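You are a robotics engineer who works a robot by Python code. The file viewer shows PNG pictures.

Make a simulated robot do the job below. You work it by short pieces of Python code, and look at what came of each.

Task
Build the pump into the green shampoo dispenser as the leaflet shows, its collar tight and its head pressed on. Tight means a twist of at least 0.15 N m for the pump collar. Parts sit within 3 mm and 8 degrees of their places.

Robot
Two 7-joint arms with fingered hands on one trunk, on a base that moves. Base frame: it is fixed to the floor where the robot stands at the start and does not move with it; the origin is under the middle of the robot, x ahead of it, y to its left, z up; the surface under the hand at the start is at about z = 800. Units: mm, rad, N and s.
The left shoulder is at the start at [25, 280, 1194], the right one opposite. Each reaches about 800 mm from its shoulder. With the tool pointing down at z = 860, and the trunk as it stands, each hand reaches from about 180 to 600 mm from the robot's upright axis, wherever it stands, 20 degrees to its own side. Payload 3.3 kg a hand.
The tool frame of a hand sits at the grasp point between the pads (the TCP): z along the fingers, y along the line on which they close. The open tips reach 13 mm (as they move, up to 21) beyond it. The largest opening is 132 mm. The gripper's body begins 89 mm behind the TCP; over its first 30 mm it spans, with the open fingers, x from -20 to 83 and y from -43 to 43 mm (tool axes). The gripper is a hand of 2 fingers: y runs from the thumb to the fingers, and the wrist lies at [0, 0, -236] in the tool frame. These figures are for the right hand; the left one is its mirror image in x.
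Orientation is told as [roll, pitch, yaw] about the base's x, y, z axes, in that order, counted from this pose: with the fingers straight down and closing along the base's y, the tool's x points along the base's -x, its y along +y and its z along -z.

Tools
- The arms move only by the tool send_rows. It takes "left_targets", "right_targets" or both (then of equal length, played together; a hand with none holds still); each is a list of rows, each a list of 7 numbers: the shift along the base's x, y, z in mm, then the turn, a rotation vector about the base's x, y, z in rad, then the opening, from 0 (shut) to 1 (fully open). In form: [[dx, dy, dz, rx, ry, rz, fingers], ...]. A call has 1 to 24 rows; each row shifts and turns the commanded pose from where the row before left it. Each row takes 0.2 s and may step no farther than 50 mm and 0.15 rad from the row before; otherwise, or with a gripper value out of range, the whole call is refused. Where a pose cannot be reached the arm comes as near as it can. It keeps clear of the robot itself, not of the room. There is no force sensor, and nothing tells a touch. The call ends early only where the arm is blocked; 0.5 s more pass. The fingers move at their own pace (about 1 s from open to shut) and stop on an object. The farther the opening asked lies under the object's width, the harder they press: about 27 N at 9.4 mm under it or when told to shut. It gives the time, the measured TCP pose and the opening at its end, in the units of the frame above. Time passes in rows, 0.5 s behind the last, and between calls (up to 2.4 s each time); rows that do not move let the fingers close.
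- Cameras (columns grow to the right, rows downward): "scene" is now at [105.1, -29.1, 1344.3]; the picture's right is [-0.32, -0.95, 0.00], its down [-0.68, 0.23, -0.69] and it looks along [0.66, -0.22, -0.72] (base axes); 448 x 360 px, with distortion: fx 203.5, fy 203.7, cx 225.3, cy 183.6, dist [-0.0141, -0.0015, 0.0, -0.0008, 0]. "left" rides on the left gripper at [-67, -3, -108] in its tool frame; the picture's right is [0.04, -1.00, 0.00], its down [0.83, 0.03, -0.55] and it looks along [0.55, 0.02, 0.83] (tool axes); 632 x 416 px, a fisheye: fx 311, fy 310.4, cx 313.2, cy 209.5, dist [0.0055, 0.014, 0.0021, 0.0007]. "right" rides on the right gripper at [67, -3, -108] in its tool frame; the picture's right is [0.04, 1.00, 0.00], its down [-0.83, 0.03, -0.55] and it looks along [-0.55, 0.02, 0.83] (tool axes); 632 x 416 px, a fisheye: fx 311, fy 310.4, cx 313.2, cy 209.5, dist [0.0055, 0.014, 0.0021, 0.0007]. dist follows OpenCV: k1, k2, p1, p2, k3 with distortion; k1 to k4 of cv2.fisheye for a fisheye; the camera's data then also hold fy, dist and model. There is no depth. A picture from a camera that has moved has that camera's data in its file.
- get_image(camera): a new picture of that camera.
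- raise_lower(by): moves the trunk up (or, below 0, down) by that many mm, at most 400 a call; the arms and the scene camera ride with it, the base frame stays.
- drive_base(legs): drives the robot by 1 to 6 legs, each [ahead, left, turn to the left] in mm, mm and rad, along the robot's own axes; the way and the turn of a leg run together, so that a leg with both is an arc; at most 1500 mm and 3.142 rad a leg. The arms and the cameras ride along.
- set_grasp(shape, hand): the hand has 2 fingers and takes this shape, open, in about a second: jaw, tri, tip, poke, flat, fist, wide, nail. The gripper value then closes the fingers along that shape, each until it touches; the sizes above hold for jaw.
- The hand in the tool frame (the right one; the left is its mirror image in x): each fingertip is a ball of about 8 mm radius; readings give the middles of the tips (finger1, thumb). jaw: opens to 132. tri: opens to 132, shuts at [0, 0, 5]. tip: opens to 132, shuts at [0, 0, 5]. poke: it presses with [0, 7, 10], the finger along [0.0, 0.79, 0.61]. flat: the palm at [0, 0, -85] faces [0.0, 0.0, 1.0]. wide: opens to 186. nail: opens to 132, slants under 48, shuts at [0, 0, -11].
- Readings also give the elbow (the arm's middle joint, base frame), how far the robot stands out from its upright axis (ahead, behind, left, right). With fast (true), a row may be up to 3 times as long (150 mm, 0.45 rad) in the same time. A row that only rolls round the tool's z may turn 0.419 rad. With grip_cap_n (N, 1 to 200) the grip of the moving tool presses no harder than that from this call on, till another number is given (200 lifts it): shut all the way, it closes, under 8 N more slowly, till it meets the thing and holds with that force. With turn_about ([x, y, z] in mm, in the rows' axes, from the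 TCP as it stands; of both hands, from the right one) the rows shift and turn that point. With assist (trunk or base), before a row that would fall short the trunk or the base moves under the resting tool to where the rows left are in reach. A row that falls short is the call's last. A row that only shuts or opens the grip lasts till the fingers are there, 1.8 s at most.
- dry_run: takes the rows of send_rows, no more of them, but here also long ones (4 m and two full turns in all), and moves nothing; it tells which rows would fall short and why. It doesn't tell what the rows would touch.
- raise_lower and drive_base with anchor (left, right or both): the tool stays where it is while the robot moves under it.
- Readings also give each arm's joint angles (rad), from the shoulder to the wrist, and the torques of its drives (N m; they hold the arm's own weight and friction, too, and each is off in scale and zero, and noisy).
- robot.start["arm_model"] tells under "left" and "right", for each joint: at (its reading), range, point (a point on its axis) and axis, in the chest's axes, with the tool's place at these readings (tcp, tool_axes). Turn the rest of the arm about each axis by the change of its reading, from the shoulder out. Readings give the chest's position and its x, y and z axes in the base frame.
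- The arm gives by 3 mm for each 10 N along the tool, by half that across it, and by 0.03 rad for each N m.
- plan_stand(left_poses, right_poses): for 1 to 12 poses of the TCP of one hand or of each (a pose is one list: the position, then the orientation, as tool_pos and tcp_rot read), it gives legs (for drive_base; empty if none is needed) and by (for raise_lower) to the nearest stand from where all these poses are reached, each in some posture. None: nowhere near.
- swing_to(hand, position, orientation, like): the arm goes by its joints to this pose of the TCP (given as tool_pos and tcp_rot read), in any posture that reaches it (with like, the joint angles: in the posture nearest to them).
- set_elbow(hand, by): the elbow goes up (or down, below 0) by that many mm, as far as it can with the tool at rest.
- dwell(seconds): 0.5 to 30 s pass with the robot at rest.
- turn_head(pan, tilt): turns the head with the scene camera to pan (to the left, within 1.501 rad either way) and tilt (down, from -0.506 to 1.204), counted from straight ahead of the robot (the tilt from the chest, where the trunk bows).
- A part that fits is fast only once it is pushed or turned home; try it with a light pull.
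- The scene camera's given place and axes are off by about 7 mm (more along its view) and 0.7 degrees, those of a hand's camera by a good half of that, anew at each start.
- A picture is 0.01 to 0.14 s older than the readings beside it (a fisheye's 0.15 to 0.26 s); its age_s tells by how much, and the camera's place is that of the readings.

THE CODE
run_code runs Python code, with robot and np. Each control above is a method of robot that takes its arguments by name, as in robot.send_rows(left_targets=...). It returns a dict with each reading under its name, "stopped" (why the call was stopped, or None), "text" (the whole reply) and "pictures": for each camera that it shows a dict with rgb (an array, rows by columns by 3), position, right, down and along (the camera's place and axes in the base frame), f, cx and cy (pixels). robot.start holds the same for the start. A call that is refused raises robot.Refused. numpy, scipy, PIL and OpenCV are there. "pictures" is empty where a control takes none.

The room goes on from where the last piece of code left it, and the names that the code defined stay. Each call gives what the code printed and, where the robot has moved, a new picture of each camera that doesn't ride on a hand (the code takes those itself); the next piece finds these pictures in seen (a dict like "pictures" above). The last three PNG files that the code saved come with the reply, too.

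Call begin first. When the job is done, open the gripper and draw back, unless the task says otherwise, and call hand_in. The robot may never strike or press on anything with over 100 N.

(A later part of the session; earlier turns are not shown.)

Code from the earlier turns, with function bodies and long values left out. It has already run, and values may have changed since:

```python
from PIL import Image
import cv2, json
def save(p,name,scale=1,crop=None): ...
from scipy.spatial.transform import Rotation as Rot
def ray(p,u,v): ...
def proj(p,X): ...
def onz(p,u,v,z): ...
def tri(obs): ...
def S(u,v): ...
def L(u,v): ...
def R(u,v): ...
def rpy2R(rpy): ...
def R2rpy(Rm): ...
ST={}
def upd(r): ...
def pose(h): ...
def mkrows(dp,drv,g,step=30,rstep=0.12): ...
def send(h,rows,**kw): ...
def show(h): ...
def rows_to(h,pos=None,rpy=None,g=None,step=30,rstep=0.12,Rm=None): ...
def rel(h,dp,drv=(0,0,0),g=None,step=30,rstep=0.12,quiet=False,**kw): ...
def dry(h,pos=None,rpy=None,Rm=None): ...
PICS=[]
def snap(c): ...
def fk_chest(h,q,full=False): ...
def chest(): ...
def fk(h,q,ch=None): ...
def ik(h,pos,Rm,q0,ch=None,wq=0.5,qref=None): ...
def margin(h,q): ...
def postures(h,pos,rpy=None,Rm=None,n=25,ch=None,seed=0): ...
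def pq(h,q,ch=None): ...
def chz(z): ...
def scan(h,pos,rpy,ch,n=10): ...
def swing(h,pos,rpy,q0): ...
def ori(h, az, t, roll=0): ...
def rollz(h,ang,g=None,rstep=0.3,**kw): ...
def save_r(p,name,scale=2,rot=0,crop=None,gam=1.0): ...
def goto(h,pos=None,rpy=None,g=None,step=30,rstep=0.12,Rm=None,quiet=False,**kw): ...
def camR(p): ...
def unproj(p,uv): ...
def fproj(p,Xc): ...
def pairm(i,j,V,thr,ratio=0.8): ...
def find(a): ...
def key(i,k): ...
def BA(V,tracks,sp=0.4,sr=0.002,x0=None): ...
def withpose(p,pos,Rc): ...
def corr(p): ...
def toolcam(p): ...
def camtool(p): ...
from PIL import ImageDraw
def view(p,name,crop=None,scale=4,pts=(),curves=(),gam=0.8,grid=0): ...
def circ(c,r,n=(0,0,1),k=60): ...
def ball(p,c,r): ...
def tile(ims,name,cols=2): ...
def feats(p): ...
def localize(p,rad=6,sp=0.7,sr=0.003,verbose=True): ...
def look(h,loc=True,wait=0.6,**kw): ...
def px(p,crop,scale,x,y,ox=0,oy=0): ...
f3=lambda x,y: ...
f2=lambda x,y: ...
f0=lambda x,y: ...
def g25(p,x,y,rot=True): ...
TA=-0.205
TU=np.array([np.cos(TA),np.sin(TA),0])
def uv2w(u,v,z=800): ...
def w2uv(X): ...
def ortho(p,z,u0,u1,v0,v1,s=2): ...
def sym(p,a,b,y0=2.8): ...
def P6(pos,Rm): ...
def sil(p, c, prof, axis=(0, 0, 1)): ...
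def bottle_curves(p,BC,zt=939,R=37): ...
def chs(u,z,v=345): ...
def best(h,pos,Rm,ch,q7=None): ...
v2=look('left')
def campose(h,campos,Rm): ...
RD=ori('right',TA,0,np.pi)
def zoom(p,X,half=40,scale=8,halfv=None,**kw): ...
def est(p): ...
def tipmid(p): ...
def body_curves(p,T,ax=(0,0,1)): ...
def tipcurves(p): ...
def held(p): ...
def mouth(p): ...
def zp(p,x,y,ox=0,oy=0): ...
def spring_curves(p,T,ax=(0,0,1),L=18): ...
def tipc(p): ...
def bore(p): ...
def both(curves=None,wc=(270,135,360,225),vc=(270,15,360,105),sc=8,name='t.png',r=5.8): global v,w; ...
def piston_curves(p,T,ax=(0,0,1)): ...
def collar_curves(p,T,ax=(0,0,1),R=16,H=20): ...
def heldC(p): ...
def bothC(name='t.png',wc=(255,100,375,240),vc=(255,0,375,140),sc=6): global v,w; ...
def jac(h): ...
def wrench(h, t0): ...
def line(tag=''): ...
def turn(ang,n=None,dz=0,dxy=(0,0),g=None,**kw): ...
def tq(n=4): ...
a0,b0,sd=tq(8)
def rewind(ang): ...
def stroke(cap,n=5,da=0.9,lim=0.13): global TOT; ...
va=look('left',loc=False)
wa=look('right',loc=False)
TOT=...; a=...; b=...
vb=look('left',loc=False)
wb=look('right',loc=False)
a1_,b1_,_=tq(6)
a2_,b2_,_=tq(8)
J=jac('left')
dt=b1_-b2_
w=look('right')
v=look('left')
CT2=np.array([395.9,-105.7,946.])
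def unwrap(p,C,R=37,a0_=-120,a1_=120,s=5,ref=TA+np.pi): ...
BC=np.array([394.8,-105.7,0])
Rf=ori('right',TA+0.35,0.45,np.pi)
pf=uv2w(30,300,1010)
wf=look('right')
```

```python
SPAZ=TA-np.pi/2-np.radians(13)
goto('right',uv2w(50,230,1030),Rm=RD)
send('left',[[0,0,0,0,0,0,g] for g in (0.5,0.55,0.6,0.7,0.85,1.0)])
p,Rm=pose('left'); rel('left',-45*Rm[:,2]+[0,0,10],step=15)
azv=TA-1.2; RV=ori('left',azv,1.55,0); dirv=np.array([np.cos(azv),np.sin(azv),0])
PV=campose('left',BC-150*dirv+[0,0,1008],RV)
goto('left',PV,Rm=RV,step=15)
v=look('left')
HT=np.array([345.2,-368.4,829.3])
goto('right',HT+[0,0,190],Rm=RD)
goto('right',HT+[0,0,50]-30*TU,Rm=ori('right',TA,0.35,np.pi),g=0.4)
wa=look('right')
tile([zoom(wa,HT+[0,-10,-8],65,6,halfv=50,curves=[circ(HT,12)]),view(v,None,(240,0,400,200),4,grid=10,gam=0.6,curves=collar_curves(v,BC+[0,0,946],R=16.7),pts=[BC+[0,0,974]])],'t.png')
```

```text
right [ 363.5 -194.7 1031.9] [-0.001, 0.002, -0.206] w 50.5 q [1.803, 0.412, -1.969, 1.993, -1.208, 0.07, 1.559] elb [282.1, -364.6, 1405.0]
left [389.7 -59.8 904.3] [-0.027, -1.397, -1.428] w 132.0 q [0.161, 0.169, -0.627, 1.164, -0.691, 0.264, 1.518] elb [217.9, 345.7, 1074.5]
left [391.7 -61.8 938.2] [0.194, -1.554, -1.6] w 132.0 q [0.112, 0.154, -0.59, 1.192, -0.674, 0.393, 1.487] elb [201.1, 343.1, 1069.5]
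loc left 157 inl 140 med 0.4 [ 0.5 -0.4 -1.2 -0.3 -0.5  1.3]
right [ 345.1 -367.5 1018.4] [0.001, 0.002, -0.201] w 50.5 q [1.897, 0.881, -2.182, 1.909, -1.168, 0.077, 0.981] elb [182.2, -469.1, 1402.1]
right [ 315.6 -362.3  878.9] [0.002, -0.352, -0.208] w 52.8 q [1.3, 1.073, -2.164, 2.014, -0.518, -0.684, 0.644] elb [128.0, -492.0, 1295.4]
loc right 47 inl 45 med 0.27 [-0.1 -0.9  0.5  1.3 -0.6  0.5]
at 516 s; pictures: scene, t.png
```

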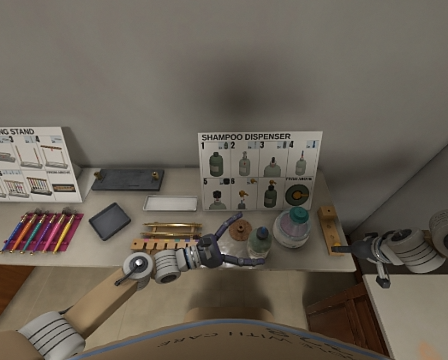

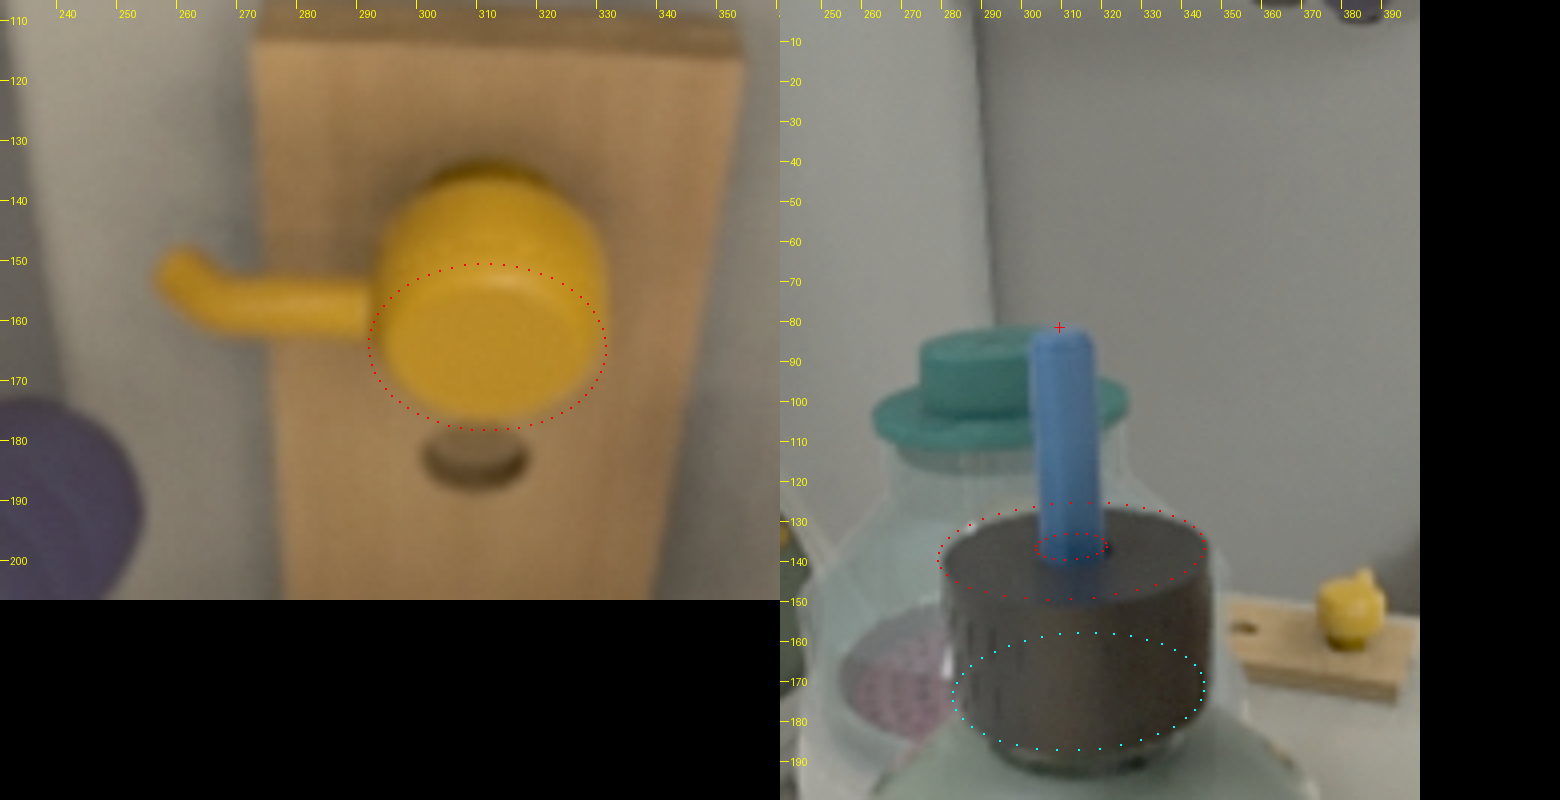

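```python
RK=ori('right',TA+0.96,0,np.pi)
goto('right',HT+[0,0,35],Rm=RK,g=0.3,step=15)
w=look('right')
sd=np.array([np.cos(TA-np.pi/2),np.sin(TA-np.pi/2),0])
def head_curves(p,T,ax=(0,0,1),sd=sd):
    ax=np.array(ax,float); sd=np.array(sd,float)
    return [circ(T-ax*1.5,12,ax,40),(circ(T-ax*14,12,ax,40),'cyan'),(circ(T-ax*26,7.5,ax,30),'cyan'),(T-ax*5+np.outer(np.arange(0,32,1.5),sd),'lime')]
tile([zoom(x,HT+[0,-8,-8],55,7,curves=head_curves(x,HT)) for x in (wa,w)],'t.png')
```

```text
right [ 347.3 -368.9  864.9] [0.004, -0.003, 0.761] w 38.0 q [1.391, 0.775, -2.119, 1.552, -0.888, -0.115, -0.188] elb [211.6, -448.0, 1299.8]
loc: few 1
at 519 s; pictures: scene, t.png
```

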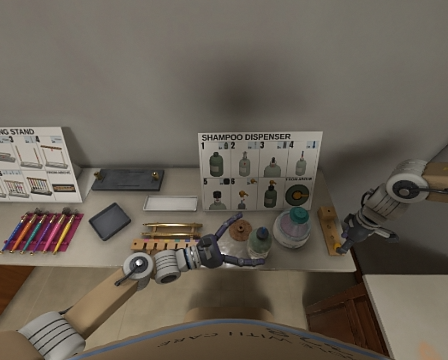

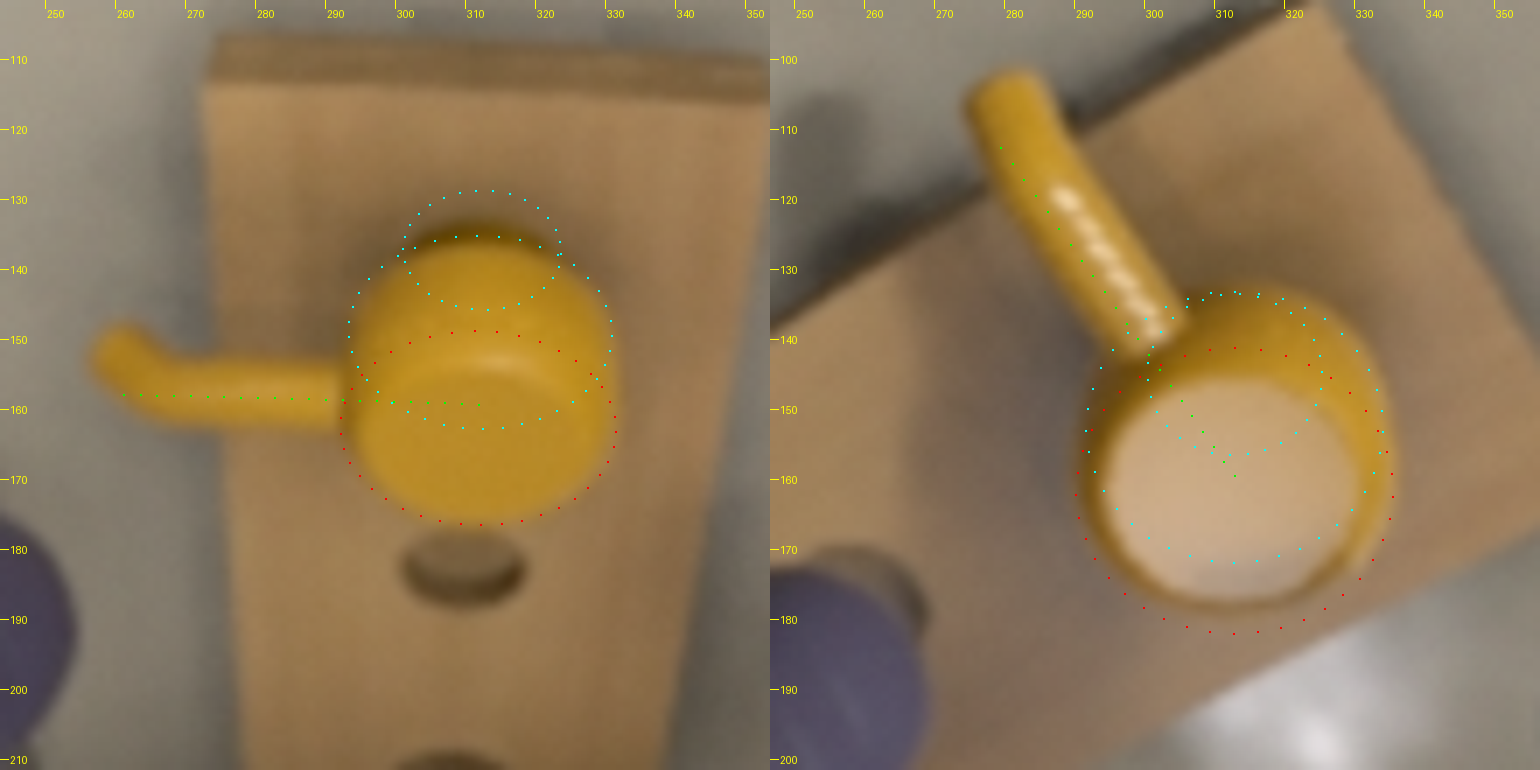

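```python
TIP=np.array([0,1.6,4.8])
print(tri([(wa,311.6,164.8),(w,312.3,161.4)]))
Tg=onz(w,312.3,161.4,829.3); d=Tg+[0,0,-7]-tipc(w); print(Tg,d)
rel('right',d,step=7)
w=look('right',loc=False); print(tipc(w),tipmid(w))
T0=tipc(w); T0[2]=829.3
zoom(w,T0+[0,0,-8],75,6,halfv=65,curves=head_curves(w,T0)+tipcurves(w)+[(circ(T0,9.7),'white')]).save('t.png')
```

```text
(array([ 345.1, -368.9,  828.7]), [0.5, 0.5])
[ 344.6 -369.5  829.3] [ -0.3  -2.  -38.4]
right [ 345.2 -370.2  825.6] [0.003, -0.004, 0.757] w 38.0 q [1.286, 0.721, -2.128, 1.415, -0.799, -0.106, -0.244] elb [215.2, -433.6, 1275.3]
[ 343.4 -369.   823.3] [ 343.6 -369.   822.5]
at 521 s; pictures: scene, t.png
```

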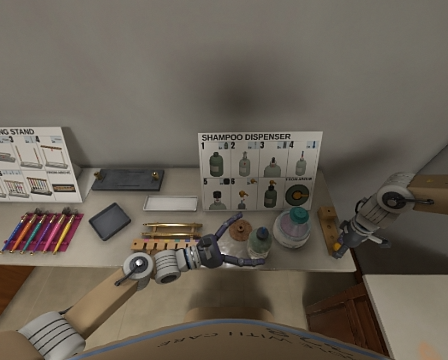

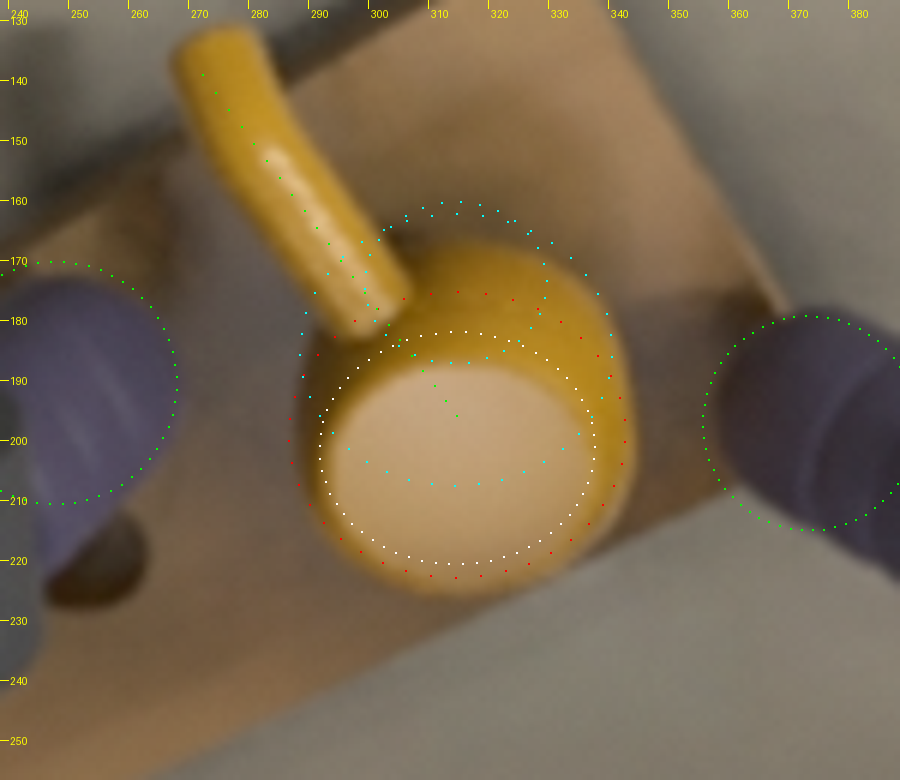

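```python
p,Rm=pose('right'); rel('right',-1.4*Rm[:,0]+0.4*Rm[:,1],quiet=True)
wa=look('right',loc=False); print(tipc(wa),tipmid(wa))
rel('right',[0,0,0],g=0,grip_cap_n=5); print(ST['right_fingertips'])
wb=look('right',loc=False); PK0,RK0=est(wb)
rel('right',[0,0,18],step=3)
wc=look('right',loc=False)
tile([view(x,None,(255,120,365,240),5.5,grid=10) for x in (wa,wb,wc)],'t.png',3)
```

```text
[ 343.2 -367.3  823. ] [ 343.7 -367.2  822.7]
right [ 345.7 -368.5  827.1] [0.002, -0.005, 0.758] w 21.2 q [1.286, 0.717, -2.126, 1.417, -0.801, -0.108, -0.241] elb [213.2, -434.0, 1275.6]
[[-0.1, 19.3, 5.1], [-0.3, -17.6, 3.9]]
right [ 345.5 -369.9  844.6] [0.002, -0.006, 0.756] w 21.2 q [1.33, 0.749, -2.114, 1.484, -0.845, -0.12, -0.22] elb [210.7, -442.4, 1287.1]
at 526 s; pictures: scene, t.png
```

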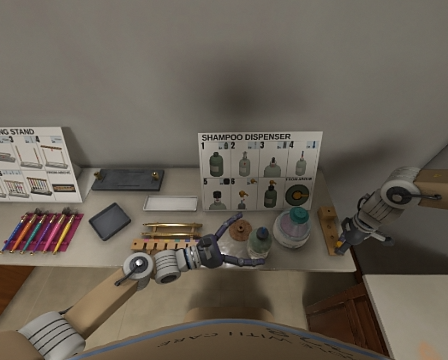

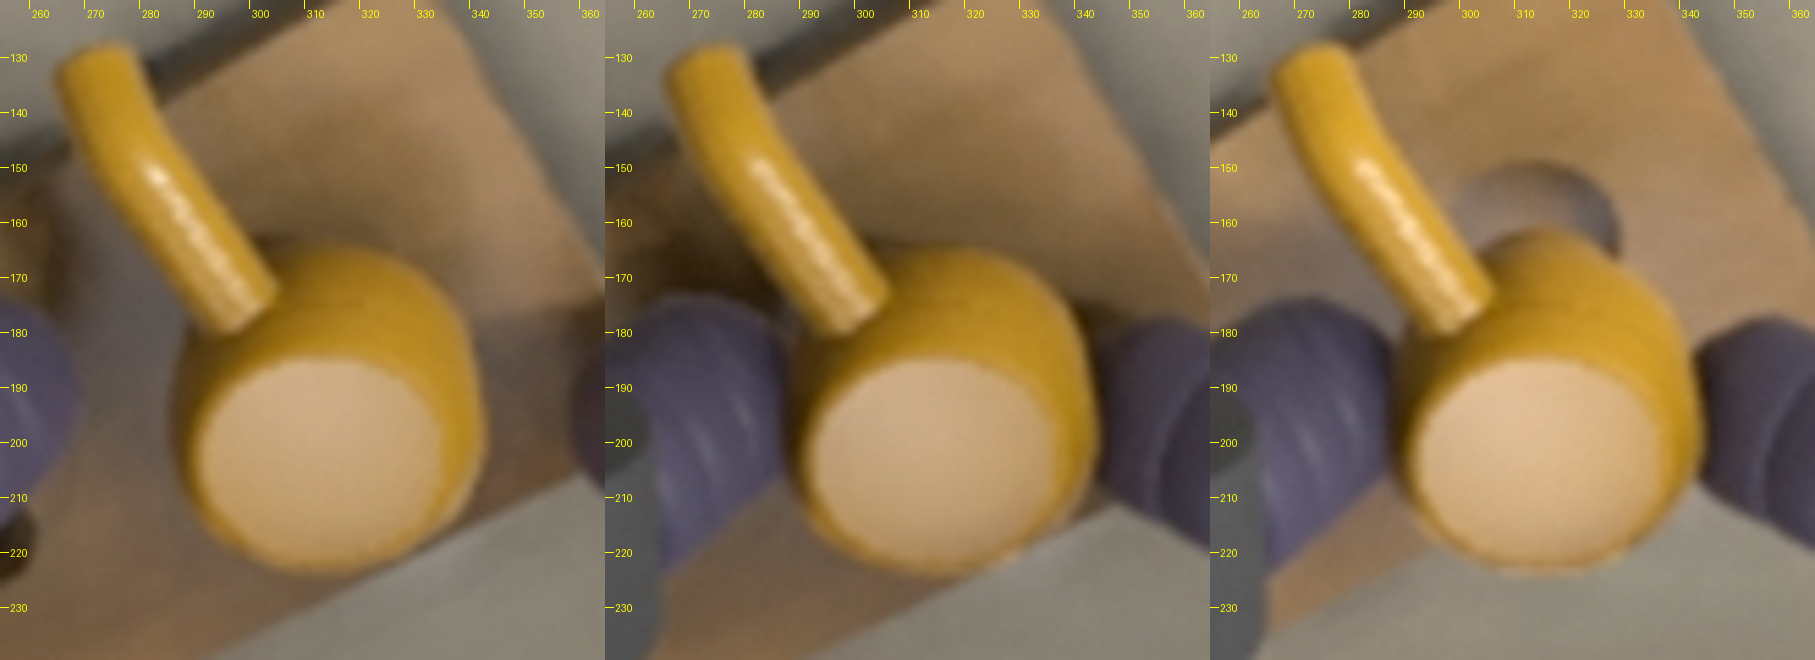

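```python
tw=toolcam(wc); axH=np.array([0,0,-1.])
def intool(u,v,h): o,d=ray(tw,u,v); return o+d*((TIP@axH+h)-o@axH)/(d@axH)
hH=intool(314.6,203.0,7.0); s1=intool(282,153.5,2.0); s2_=intool(297,174,2.0)
sH=s1-hH; sH[2]=0; sH/=np.linalg.norm(sH); print(hH,np.degrees(np.arctan2(sH[1],sH[0])),np.degrees(np.arctan2(*(s1-s2_)[[1,0]])))
RK=ori('right',TA+0.96,0,np.pi); sw=RK@sH; da=SPAZ-np.arctan2(sw[1],sw[0]); print('turn',da)
RK2=Rot.from_rotvec([0,0,da]).as_matrix()@RK
STEM=np.array([394.6,-105.7,973.7])
goto('right',[345,-369,1035],Rm=RK,step=25)
goto('right',STEM+[0,0,65]-RK2@hH,Rm=RK2,step=22)
p,Rm=pose('right'); rel('right',STEM+[0,0,36]-(p+Rm@hH),step=10)
def heldH(p): a_,Rr=camtool(p); return a_+Rr@hH,Rr@axH,Rr@sH
def bothH(name='t.png',wc=(255,100,375,240),vc=(250,0,370,140),sc=6):
    global w,v
    w=look('right',verbose=False); v=look('left',verbose=False); T,ax,s_=heldH(w); print('head top',T,ax*100,np.degrees(np.arctan2(s_[1],s_[0])-SPAZ))
    ims=[view(x,None,c,sc,grid=10,gam=0.7,curves=head_curves(x,T,ax,s_)+[(sil(x,STEM,[(-27,3.9),(0,3.9)]),'lime'),(circ(STEM-[0,0,27.7],16.7),'yellow')]) for x,c in((w,wc),(v,vc))]
    tile(ims,name); return ims
bothH()
```

```text
[ 0.1  1.5 -2.2] -35.1005640125455 -34.31109235763593
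turn -0.22871688729031736
right [ 346.4 -370.7 1035.4] [-0.002, 0.002, 0.758] w 21.2 q [1.855, 0.916, -2.039, 1.909, -1.288, 0.079, 0.005] elb [182.0, -472.1, 1394.1]
right [ 396.8 -106.  1036.8] [-0.004, 0.001, 0.525] w 21.2 q [1.796, 0.098, -1.922, 1.733, -1.215, 0.162, 0.901] elb [315.2, -279.4, 1408.1]
right [ 394.6 -105.9 1007.3] [-0.002, 0.002, 0.516] w 21.2 q [1.726, 0.086, -1.96, 1.7, -1.183, 0.101, 0.888] elb [319.0, -278.7, 1388.3]
head top [ 393.4 -105.2 1009.4] [  0.3   0.4 100. ] -0.5273800092559627
at 534 s; pictures: scene, t.png
```

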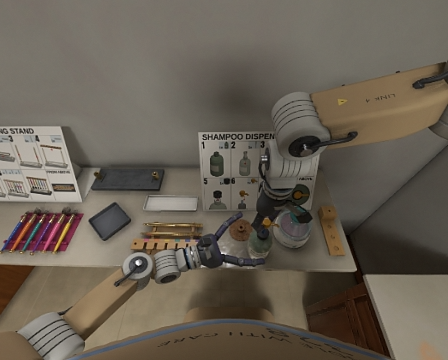

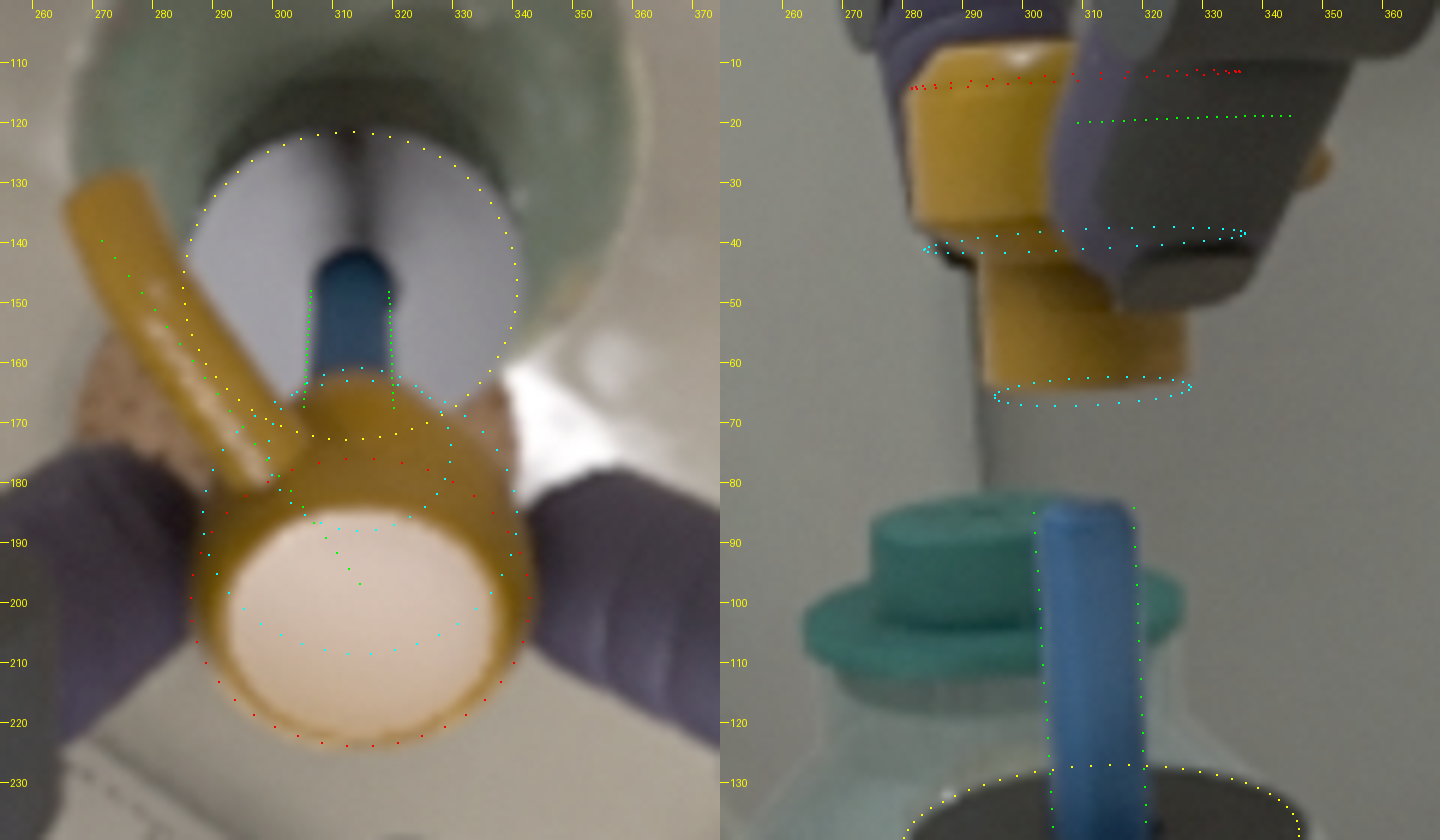

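```python
rel('right',[0.5,-0.3,-8],step=2.5)
bothH()
```

```text
right [ 394.1 -106.1  999.3] [-0.002, 0.002, 0.516] w 21.2 q [1.714, 0.079, -1.99, 1.691, -1.154, 0.089, 0.883] elb [318.3, -274.8, 1388.4]
head top [ 394.  -105.7 1000.8] [  0.3   0.4 100. ] -0.5547596791916561
at 536 s; pictures: scene, t.png
```

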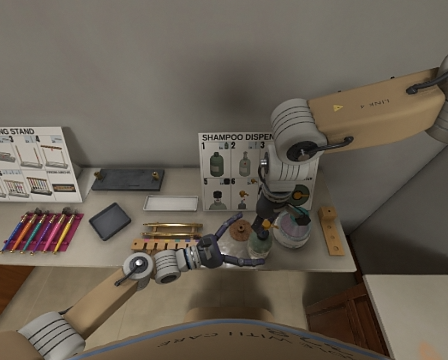

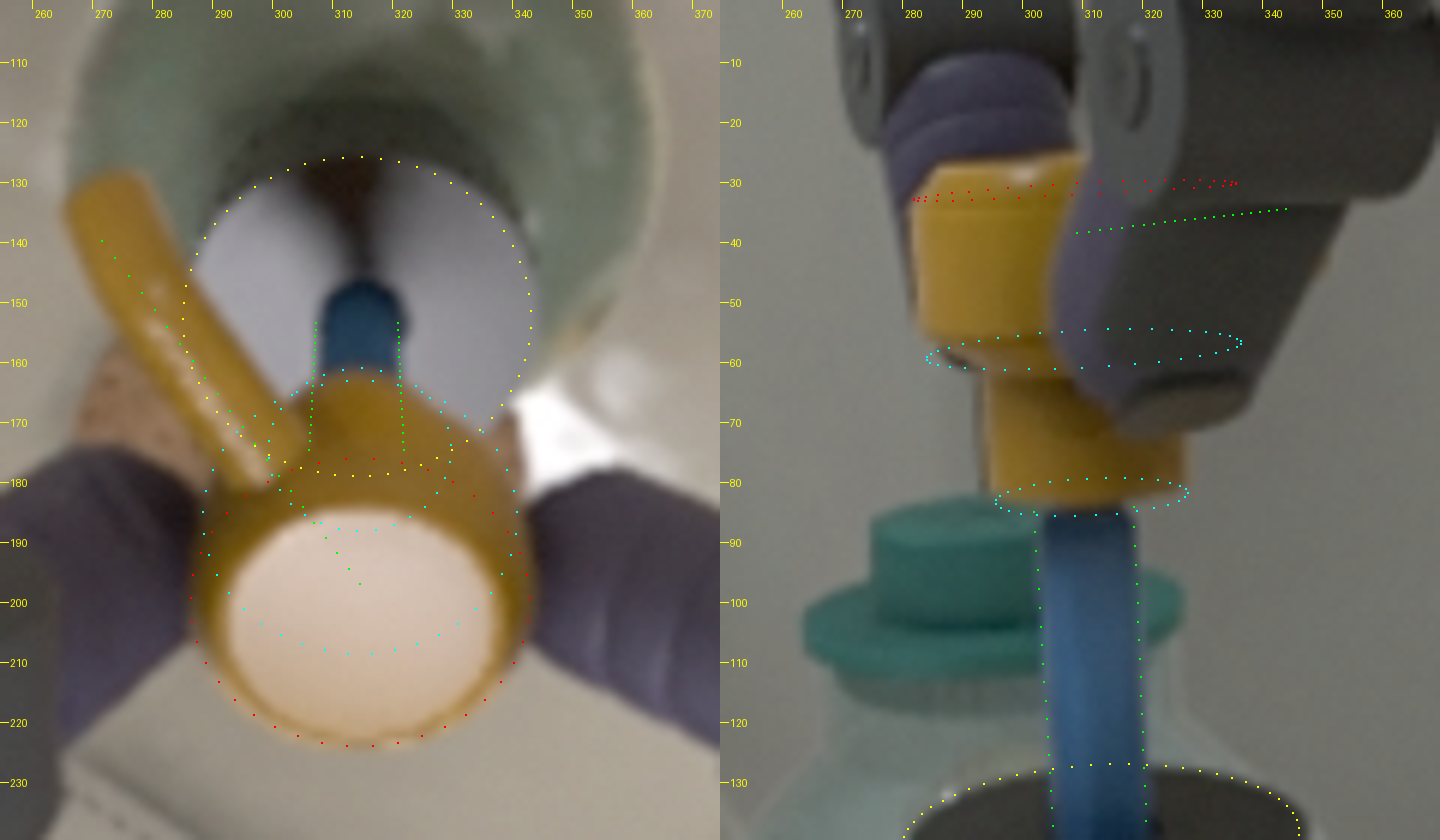

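```python
def fz(t0,n=3):
    a,_,_=tq(n); J=jac('right'); Wt=1/np.array([.25,.24,.14,.3,.05,.05,.04])
    return -np.linalg.lstsq(J[:3].T*Wt[:,None],(a-t0)*Wt,rcond=None)[0]
rel('right',[0,0,0],g=0,grip_cap_n=10,quiet=True)
t0,_,_=tq(6)
ims=[]
for k in range(6):
    rel('right',[0,0,-2],step=1,quiet=True); f=fz(t0); print(k,ST['right_tool_pos'],f,ST['right_fingertips'])
    ims.append(view(look('left',loc=False),None,(260,20,360,160),6,grid=10,gam=0.7))
    if f[2]>6: break
tile(ims,'t.png',3)
```

```text
0 [393.3, -107.1, 995.9] [-0.1 -0.1  0.8] [[-0.3, 18.9, 5.4], [-0.3, -17.6, 3.9]]
1 [394.6, -107.4, 995.5] [0.1 0.1 0.5] [[-0.3, 18.9, 5.4], [-0.3, -17.6, 3.9]]
2 [394.5, -105.6, 993.3] [-0.   0.   3.5] [[-0.3, 18.9, 5.4], [-0.3, -17.6, 3.9]]
3 [394.7, -106.4, 991.8] [0.1 0.  3.4] [[-0.3, 18.9, 5.4], [-0.3, -17.6, 3.9]]
4 [394.5, -106.4, 991.5] [-0.   0.1  6.6] [[-0.3, 18.9, 5.4], [-0.3, -17.6, 3.9]]
at 554 s; pictures: scene, t.png
```

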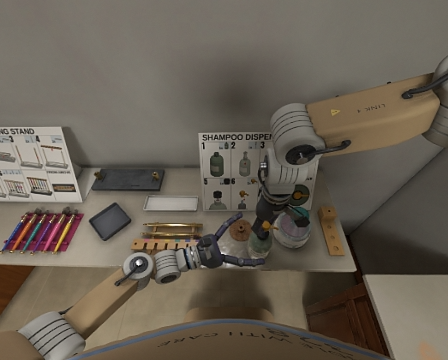

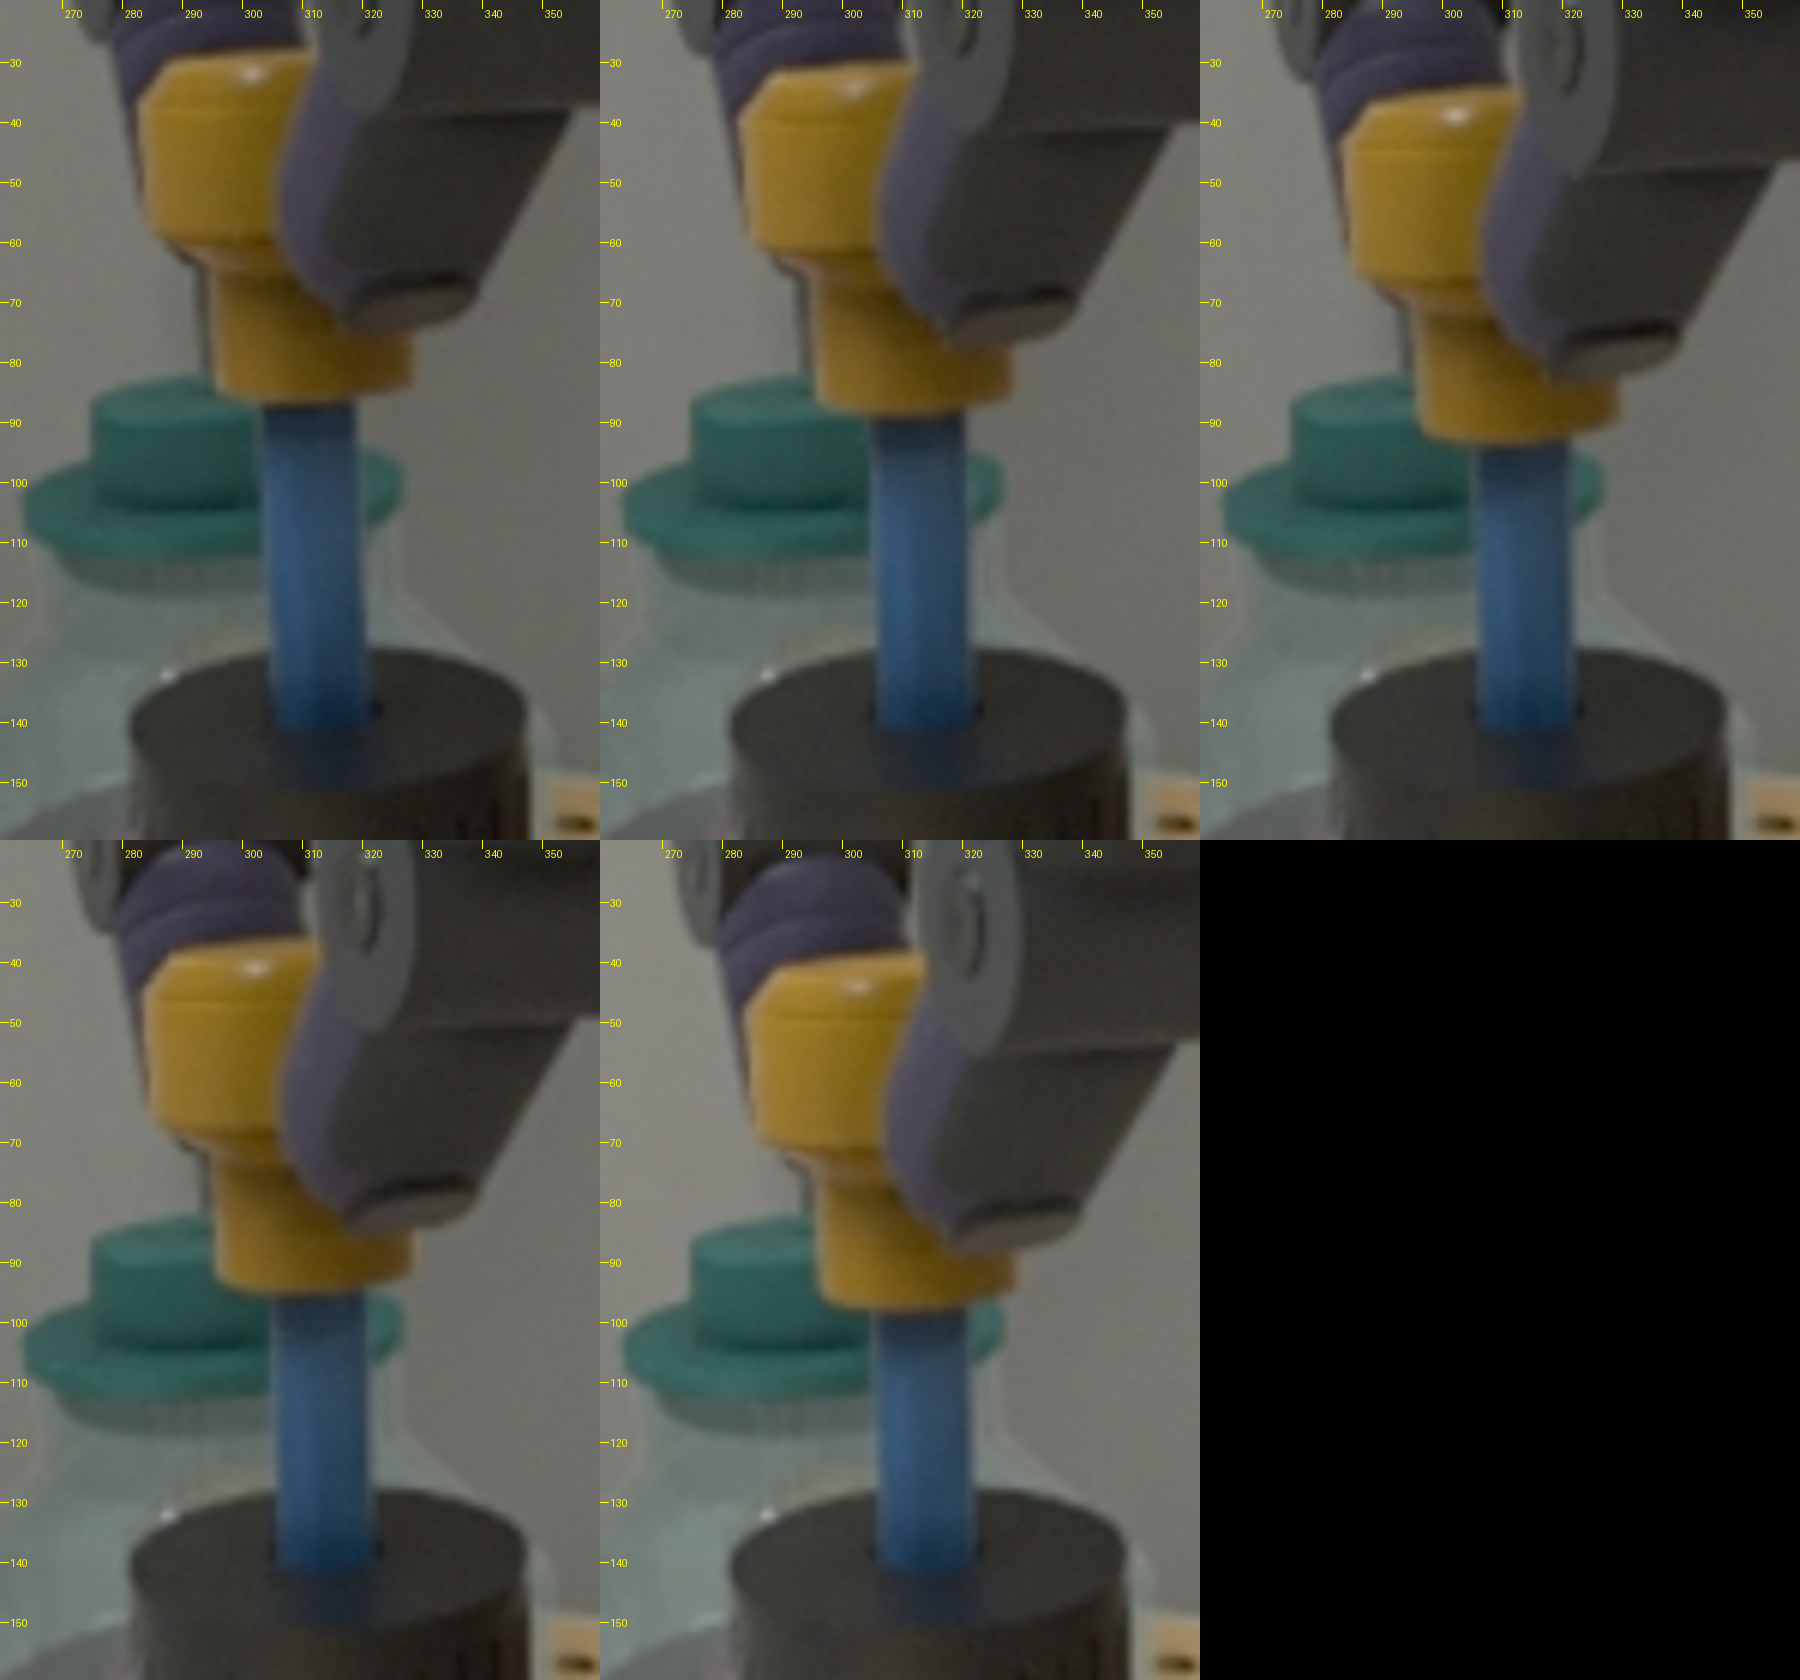

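```python
def sleeve_v(p):
    # lowest row of the orange sleeve in the left picture, over the stem
    im=np.asarray(p['rgb']).astype(float)[40:160,308:317].mean(1); s=(im[:,0]-im[:,2])/(im.sum(1)+1)
    k=np.where(s>0.08)[0].max(); return 40+k+(s[k]-0.08)/(s[k]-s[k+1])
def zat(p,vv,C=STEM,r=8):
    o,d=ray(p,312,vv); D=np.linalg.norm(C[:2]-o[:2])-r; return o[2]+d[2]/np.linalg.norm(d[:2])*D
vref=v
rel('right',[0,0,0],g=0,grip_cap_n=25,quiet=True)
ims=[]
for k in range(9):
    rel('right',[0,0,-2],step=1,quiet=True); f=fz(t0); p_=look('left',loc=False); sv=sleeve_v(p_)
    print(k,ST['right_tool_pos'],f,'sleeve z',round(zat(vref,sv),1),ST['right_fingertips'])
    ims.append(view(p_,None,(260,20,360,160),4.5,grid=10,gam=0.7))
    if f[2]>20: break
tile(ims[-8:],'t.png',4)
```

```text
Traceback (most recent call last):
  File "code97", line 12, in <module>
    rel('right',[0,0,-2],step=1,quiet=True); f=fz(t0); p_=look('left',loc=False); sv=sleeve_v(p_)
                                                                                     ~~~~~~~~^^^^
  File "code97", line 5, in sleeve_v
    k=np.where(s>0.08)[0].max(); return 40+k+(s[k]-0.08)/(s[k]-s[k+1])
                                                               ~^^^^^
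IndexError: index 120 is out of bounds for axis 0 with size 120
at 557 s; pictures: scene
```

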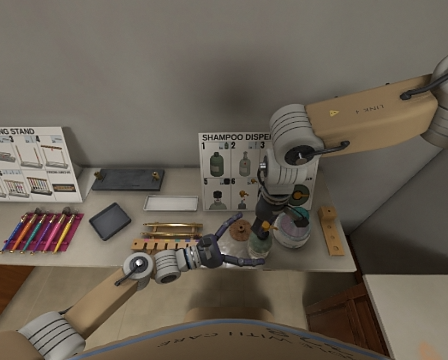

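```python
def sleeve_v(p):
    im=np.asarray(p['rgb']).astype(float)[40:145,308:316].mean(1); s=im[:,0]-im[:,2]
    k=np.where(s>18)[0].max(); return 40+k+(s[k]-18)/(s[k]-s[k+1])
print(f,[round(zat(vref,sleeve_v(x)),1) for x in PICS[-7:] if x['cam']=='left'])
ims=[]
for k in range(8):
    rel('right',[0,0,-2],step=1,quiet=True); f=fz(t0); p_=look('left',loc=False); sv=sleeve_v(p_)
    print(k,ST['right_tool_pos'],f,'sleeve z',round(zat(vref,sv),1),ST['right_fingertips'])
    ims.append(view(p_,None,(260,20,360,160),4.5,grid=10,gam=0.7))
    if f[2]>20: break
tile(ims[-8:],'t.png',4)
```

```text
[0. 0. 7.] [np.float64(975.5), np.float64(974.2), np.float64(973.2), np.float64(971.0), np.float64(970.3), np.float64(968.8), np.float64(967.8)]
0 [394.5, -104.2, 986.3] [-0.1 -0.2 11. ] sleeve z 966.9 [[0.3, 16.4, 3.7], [0.4, -16.3, 5.1]]
1 [395.9, -105.9, 984.6] [ 0.  -0.2  8.4] sleeve z 964.1 [[0.3, 16.4, 3.7], [0.4, -16.3, 5.1]]
2 [395.5, -107.2, 984.1] [ 0.4  0.1 10.7] sleeve z 963.3 [[0.3, 16.4, 3.7], [0.4, -16.3, 5.1]]
3 [395.5, -107.2, 983.7] [ 0.2 -0.2 13.6] sleeve z 963.1 [[0.3, 16.4, 3.7], [0.4, -16.3, 5.1]]
4 [395.0, -105.0, 982.4] [ 0.  -1.2 19.8] sleeve z 962.8 [[0.3, 16.4, 3.7], [0.4, -16.3, 5.1]]
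5 [394.7, -105.1, 982.1] [ 0.7 -1.3 21.6] sleeve z 962.7 [[0.3, 16.4, 3.7], [-0.2, -15.9, 3.0]]
at 573 s; pictures: scene, t.png
```

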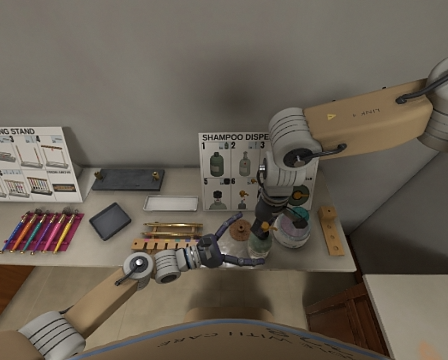

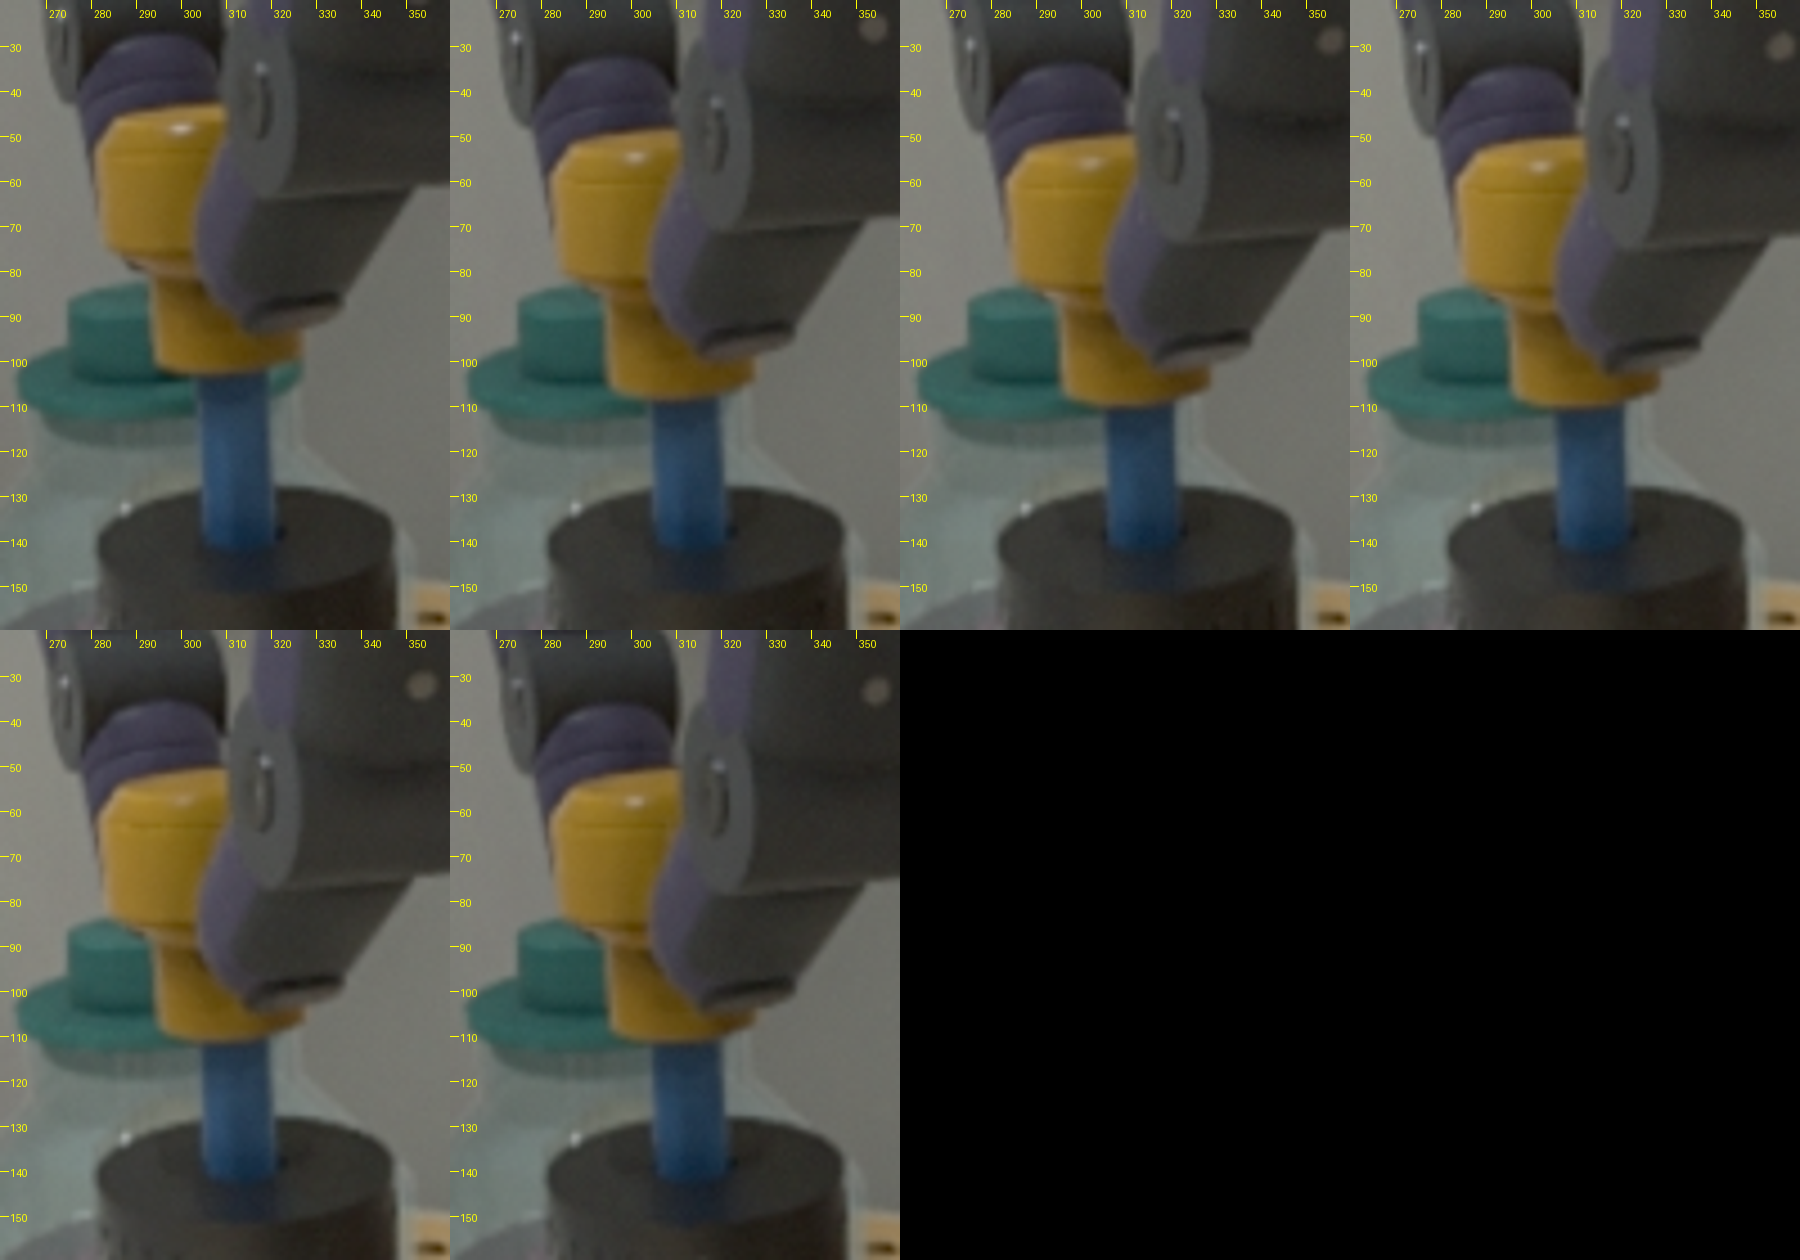

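```python
ims=[]
for k in range(10):
    rel('right',[0,0,1.5],step=1,quiet=True); f=fz(t0); p_=look('left',loc=False); sv=sleeve_v(p_)
    print(k,ST['right_tool_pos'],f,'sleeve z',round(zat(vref,sv),1),ST['right_fingertips'])
    ims.append(view(p_,None,(260,20,360,200),4,grid=10,gam=0.7))
    if f[2]<-1.8: break
tile(ims[-4:],'t.png',4)
```

```text
0 [395.0, -105.1, 982.2] [-0.2 -0.6 20.6] sleeve z 962.7 [[0.1, 18.3, 3.8], [-0.2, -15.9, 3.0]]
1 [394.5, -106.8, 982.4] [-0.1  0.3 15.5] sleeve z 963.0 [[0.1, 18.3, 3.8], [0.0, -15.7, 3.9]]
2 [394.2, -106.7, 982.6] [ 0.2  0.  12.6] sleeve z 962.9 [[0.1, 18.3, 3.8], [0.0, -15.7, 3.9]]
3 [394.2, -106.2, 984.2] [ 0.4 -0.   6.6] sleeve z 963.1 [[0.1, 18.3, 3.8], [-0.6, -17.0, 4.3]]
4 [393.8, -106.4, 984.5] [0.7 0.1 4.9] sleeve z 963.3 [[0.0, 17.5, 4.2], [-0.6, -17.0, 4.3]]
5 [393.9, -105.3, 984.4] [ 0.4 -0.1  1.2] sleeve z 963.4 [[0.4, 17.2, 4.7], [-0.6, -17.0, 4.3]]
6 [395.2, -106.3, 985.2] [-0.  -0.1  0.4] sleeve z 963.9 [[0.4, 17.2, 4.7], [-0.6, -17.0, 4.3]]
7 [393.4, -105.2, 986.4] [ 0.6 -0.2 -1.5] sleeve z 965.3 [[0.4, 17.2, 4.7], [-0.6, -17.0, 4.3]]
8 [393.4, -106.6, 987.4] [ 0.1 -0.2 -4.6] sleeve z 966.1 [[0.4, 17.2, 4.7], [-0.6, -17.0, 4.3]]
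at 598 s; pictures: scene, t.png
```

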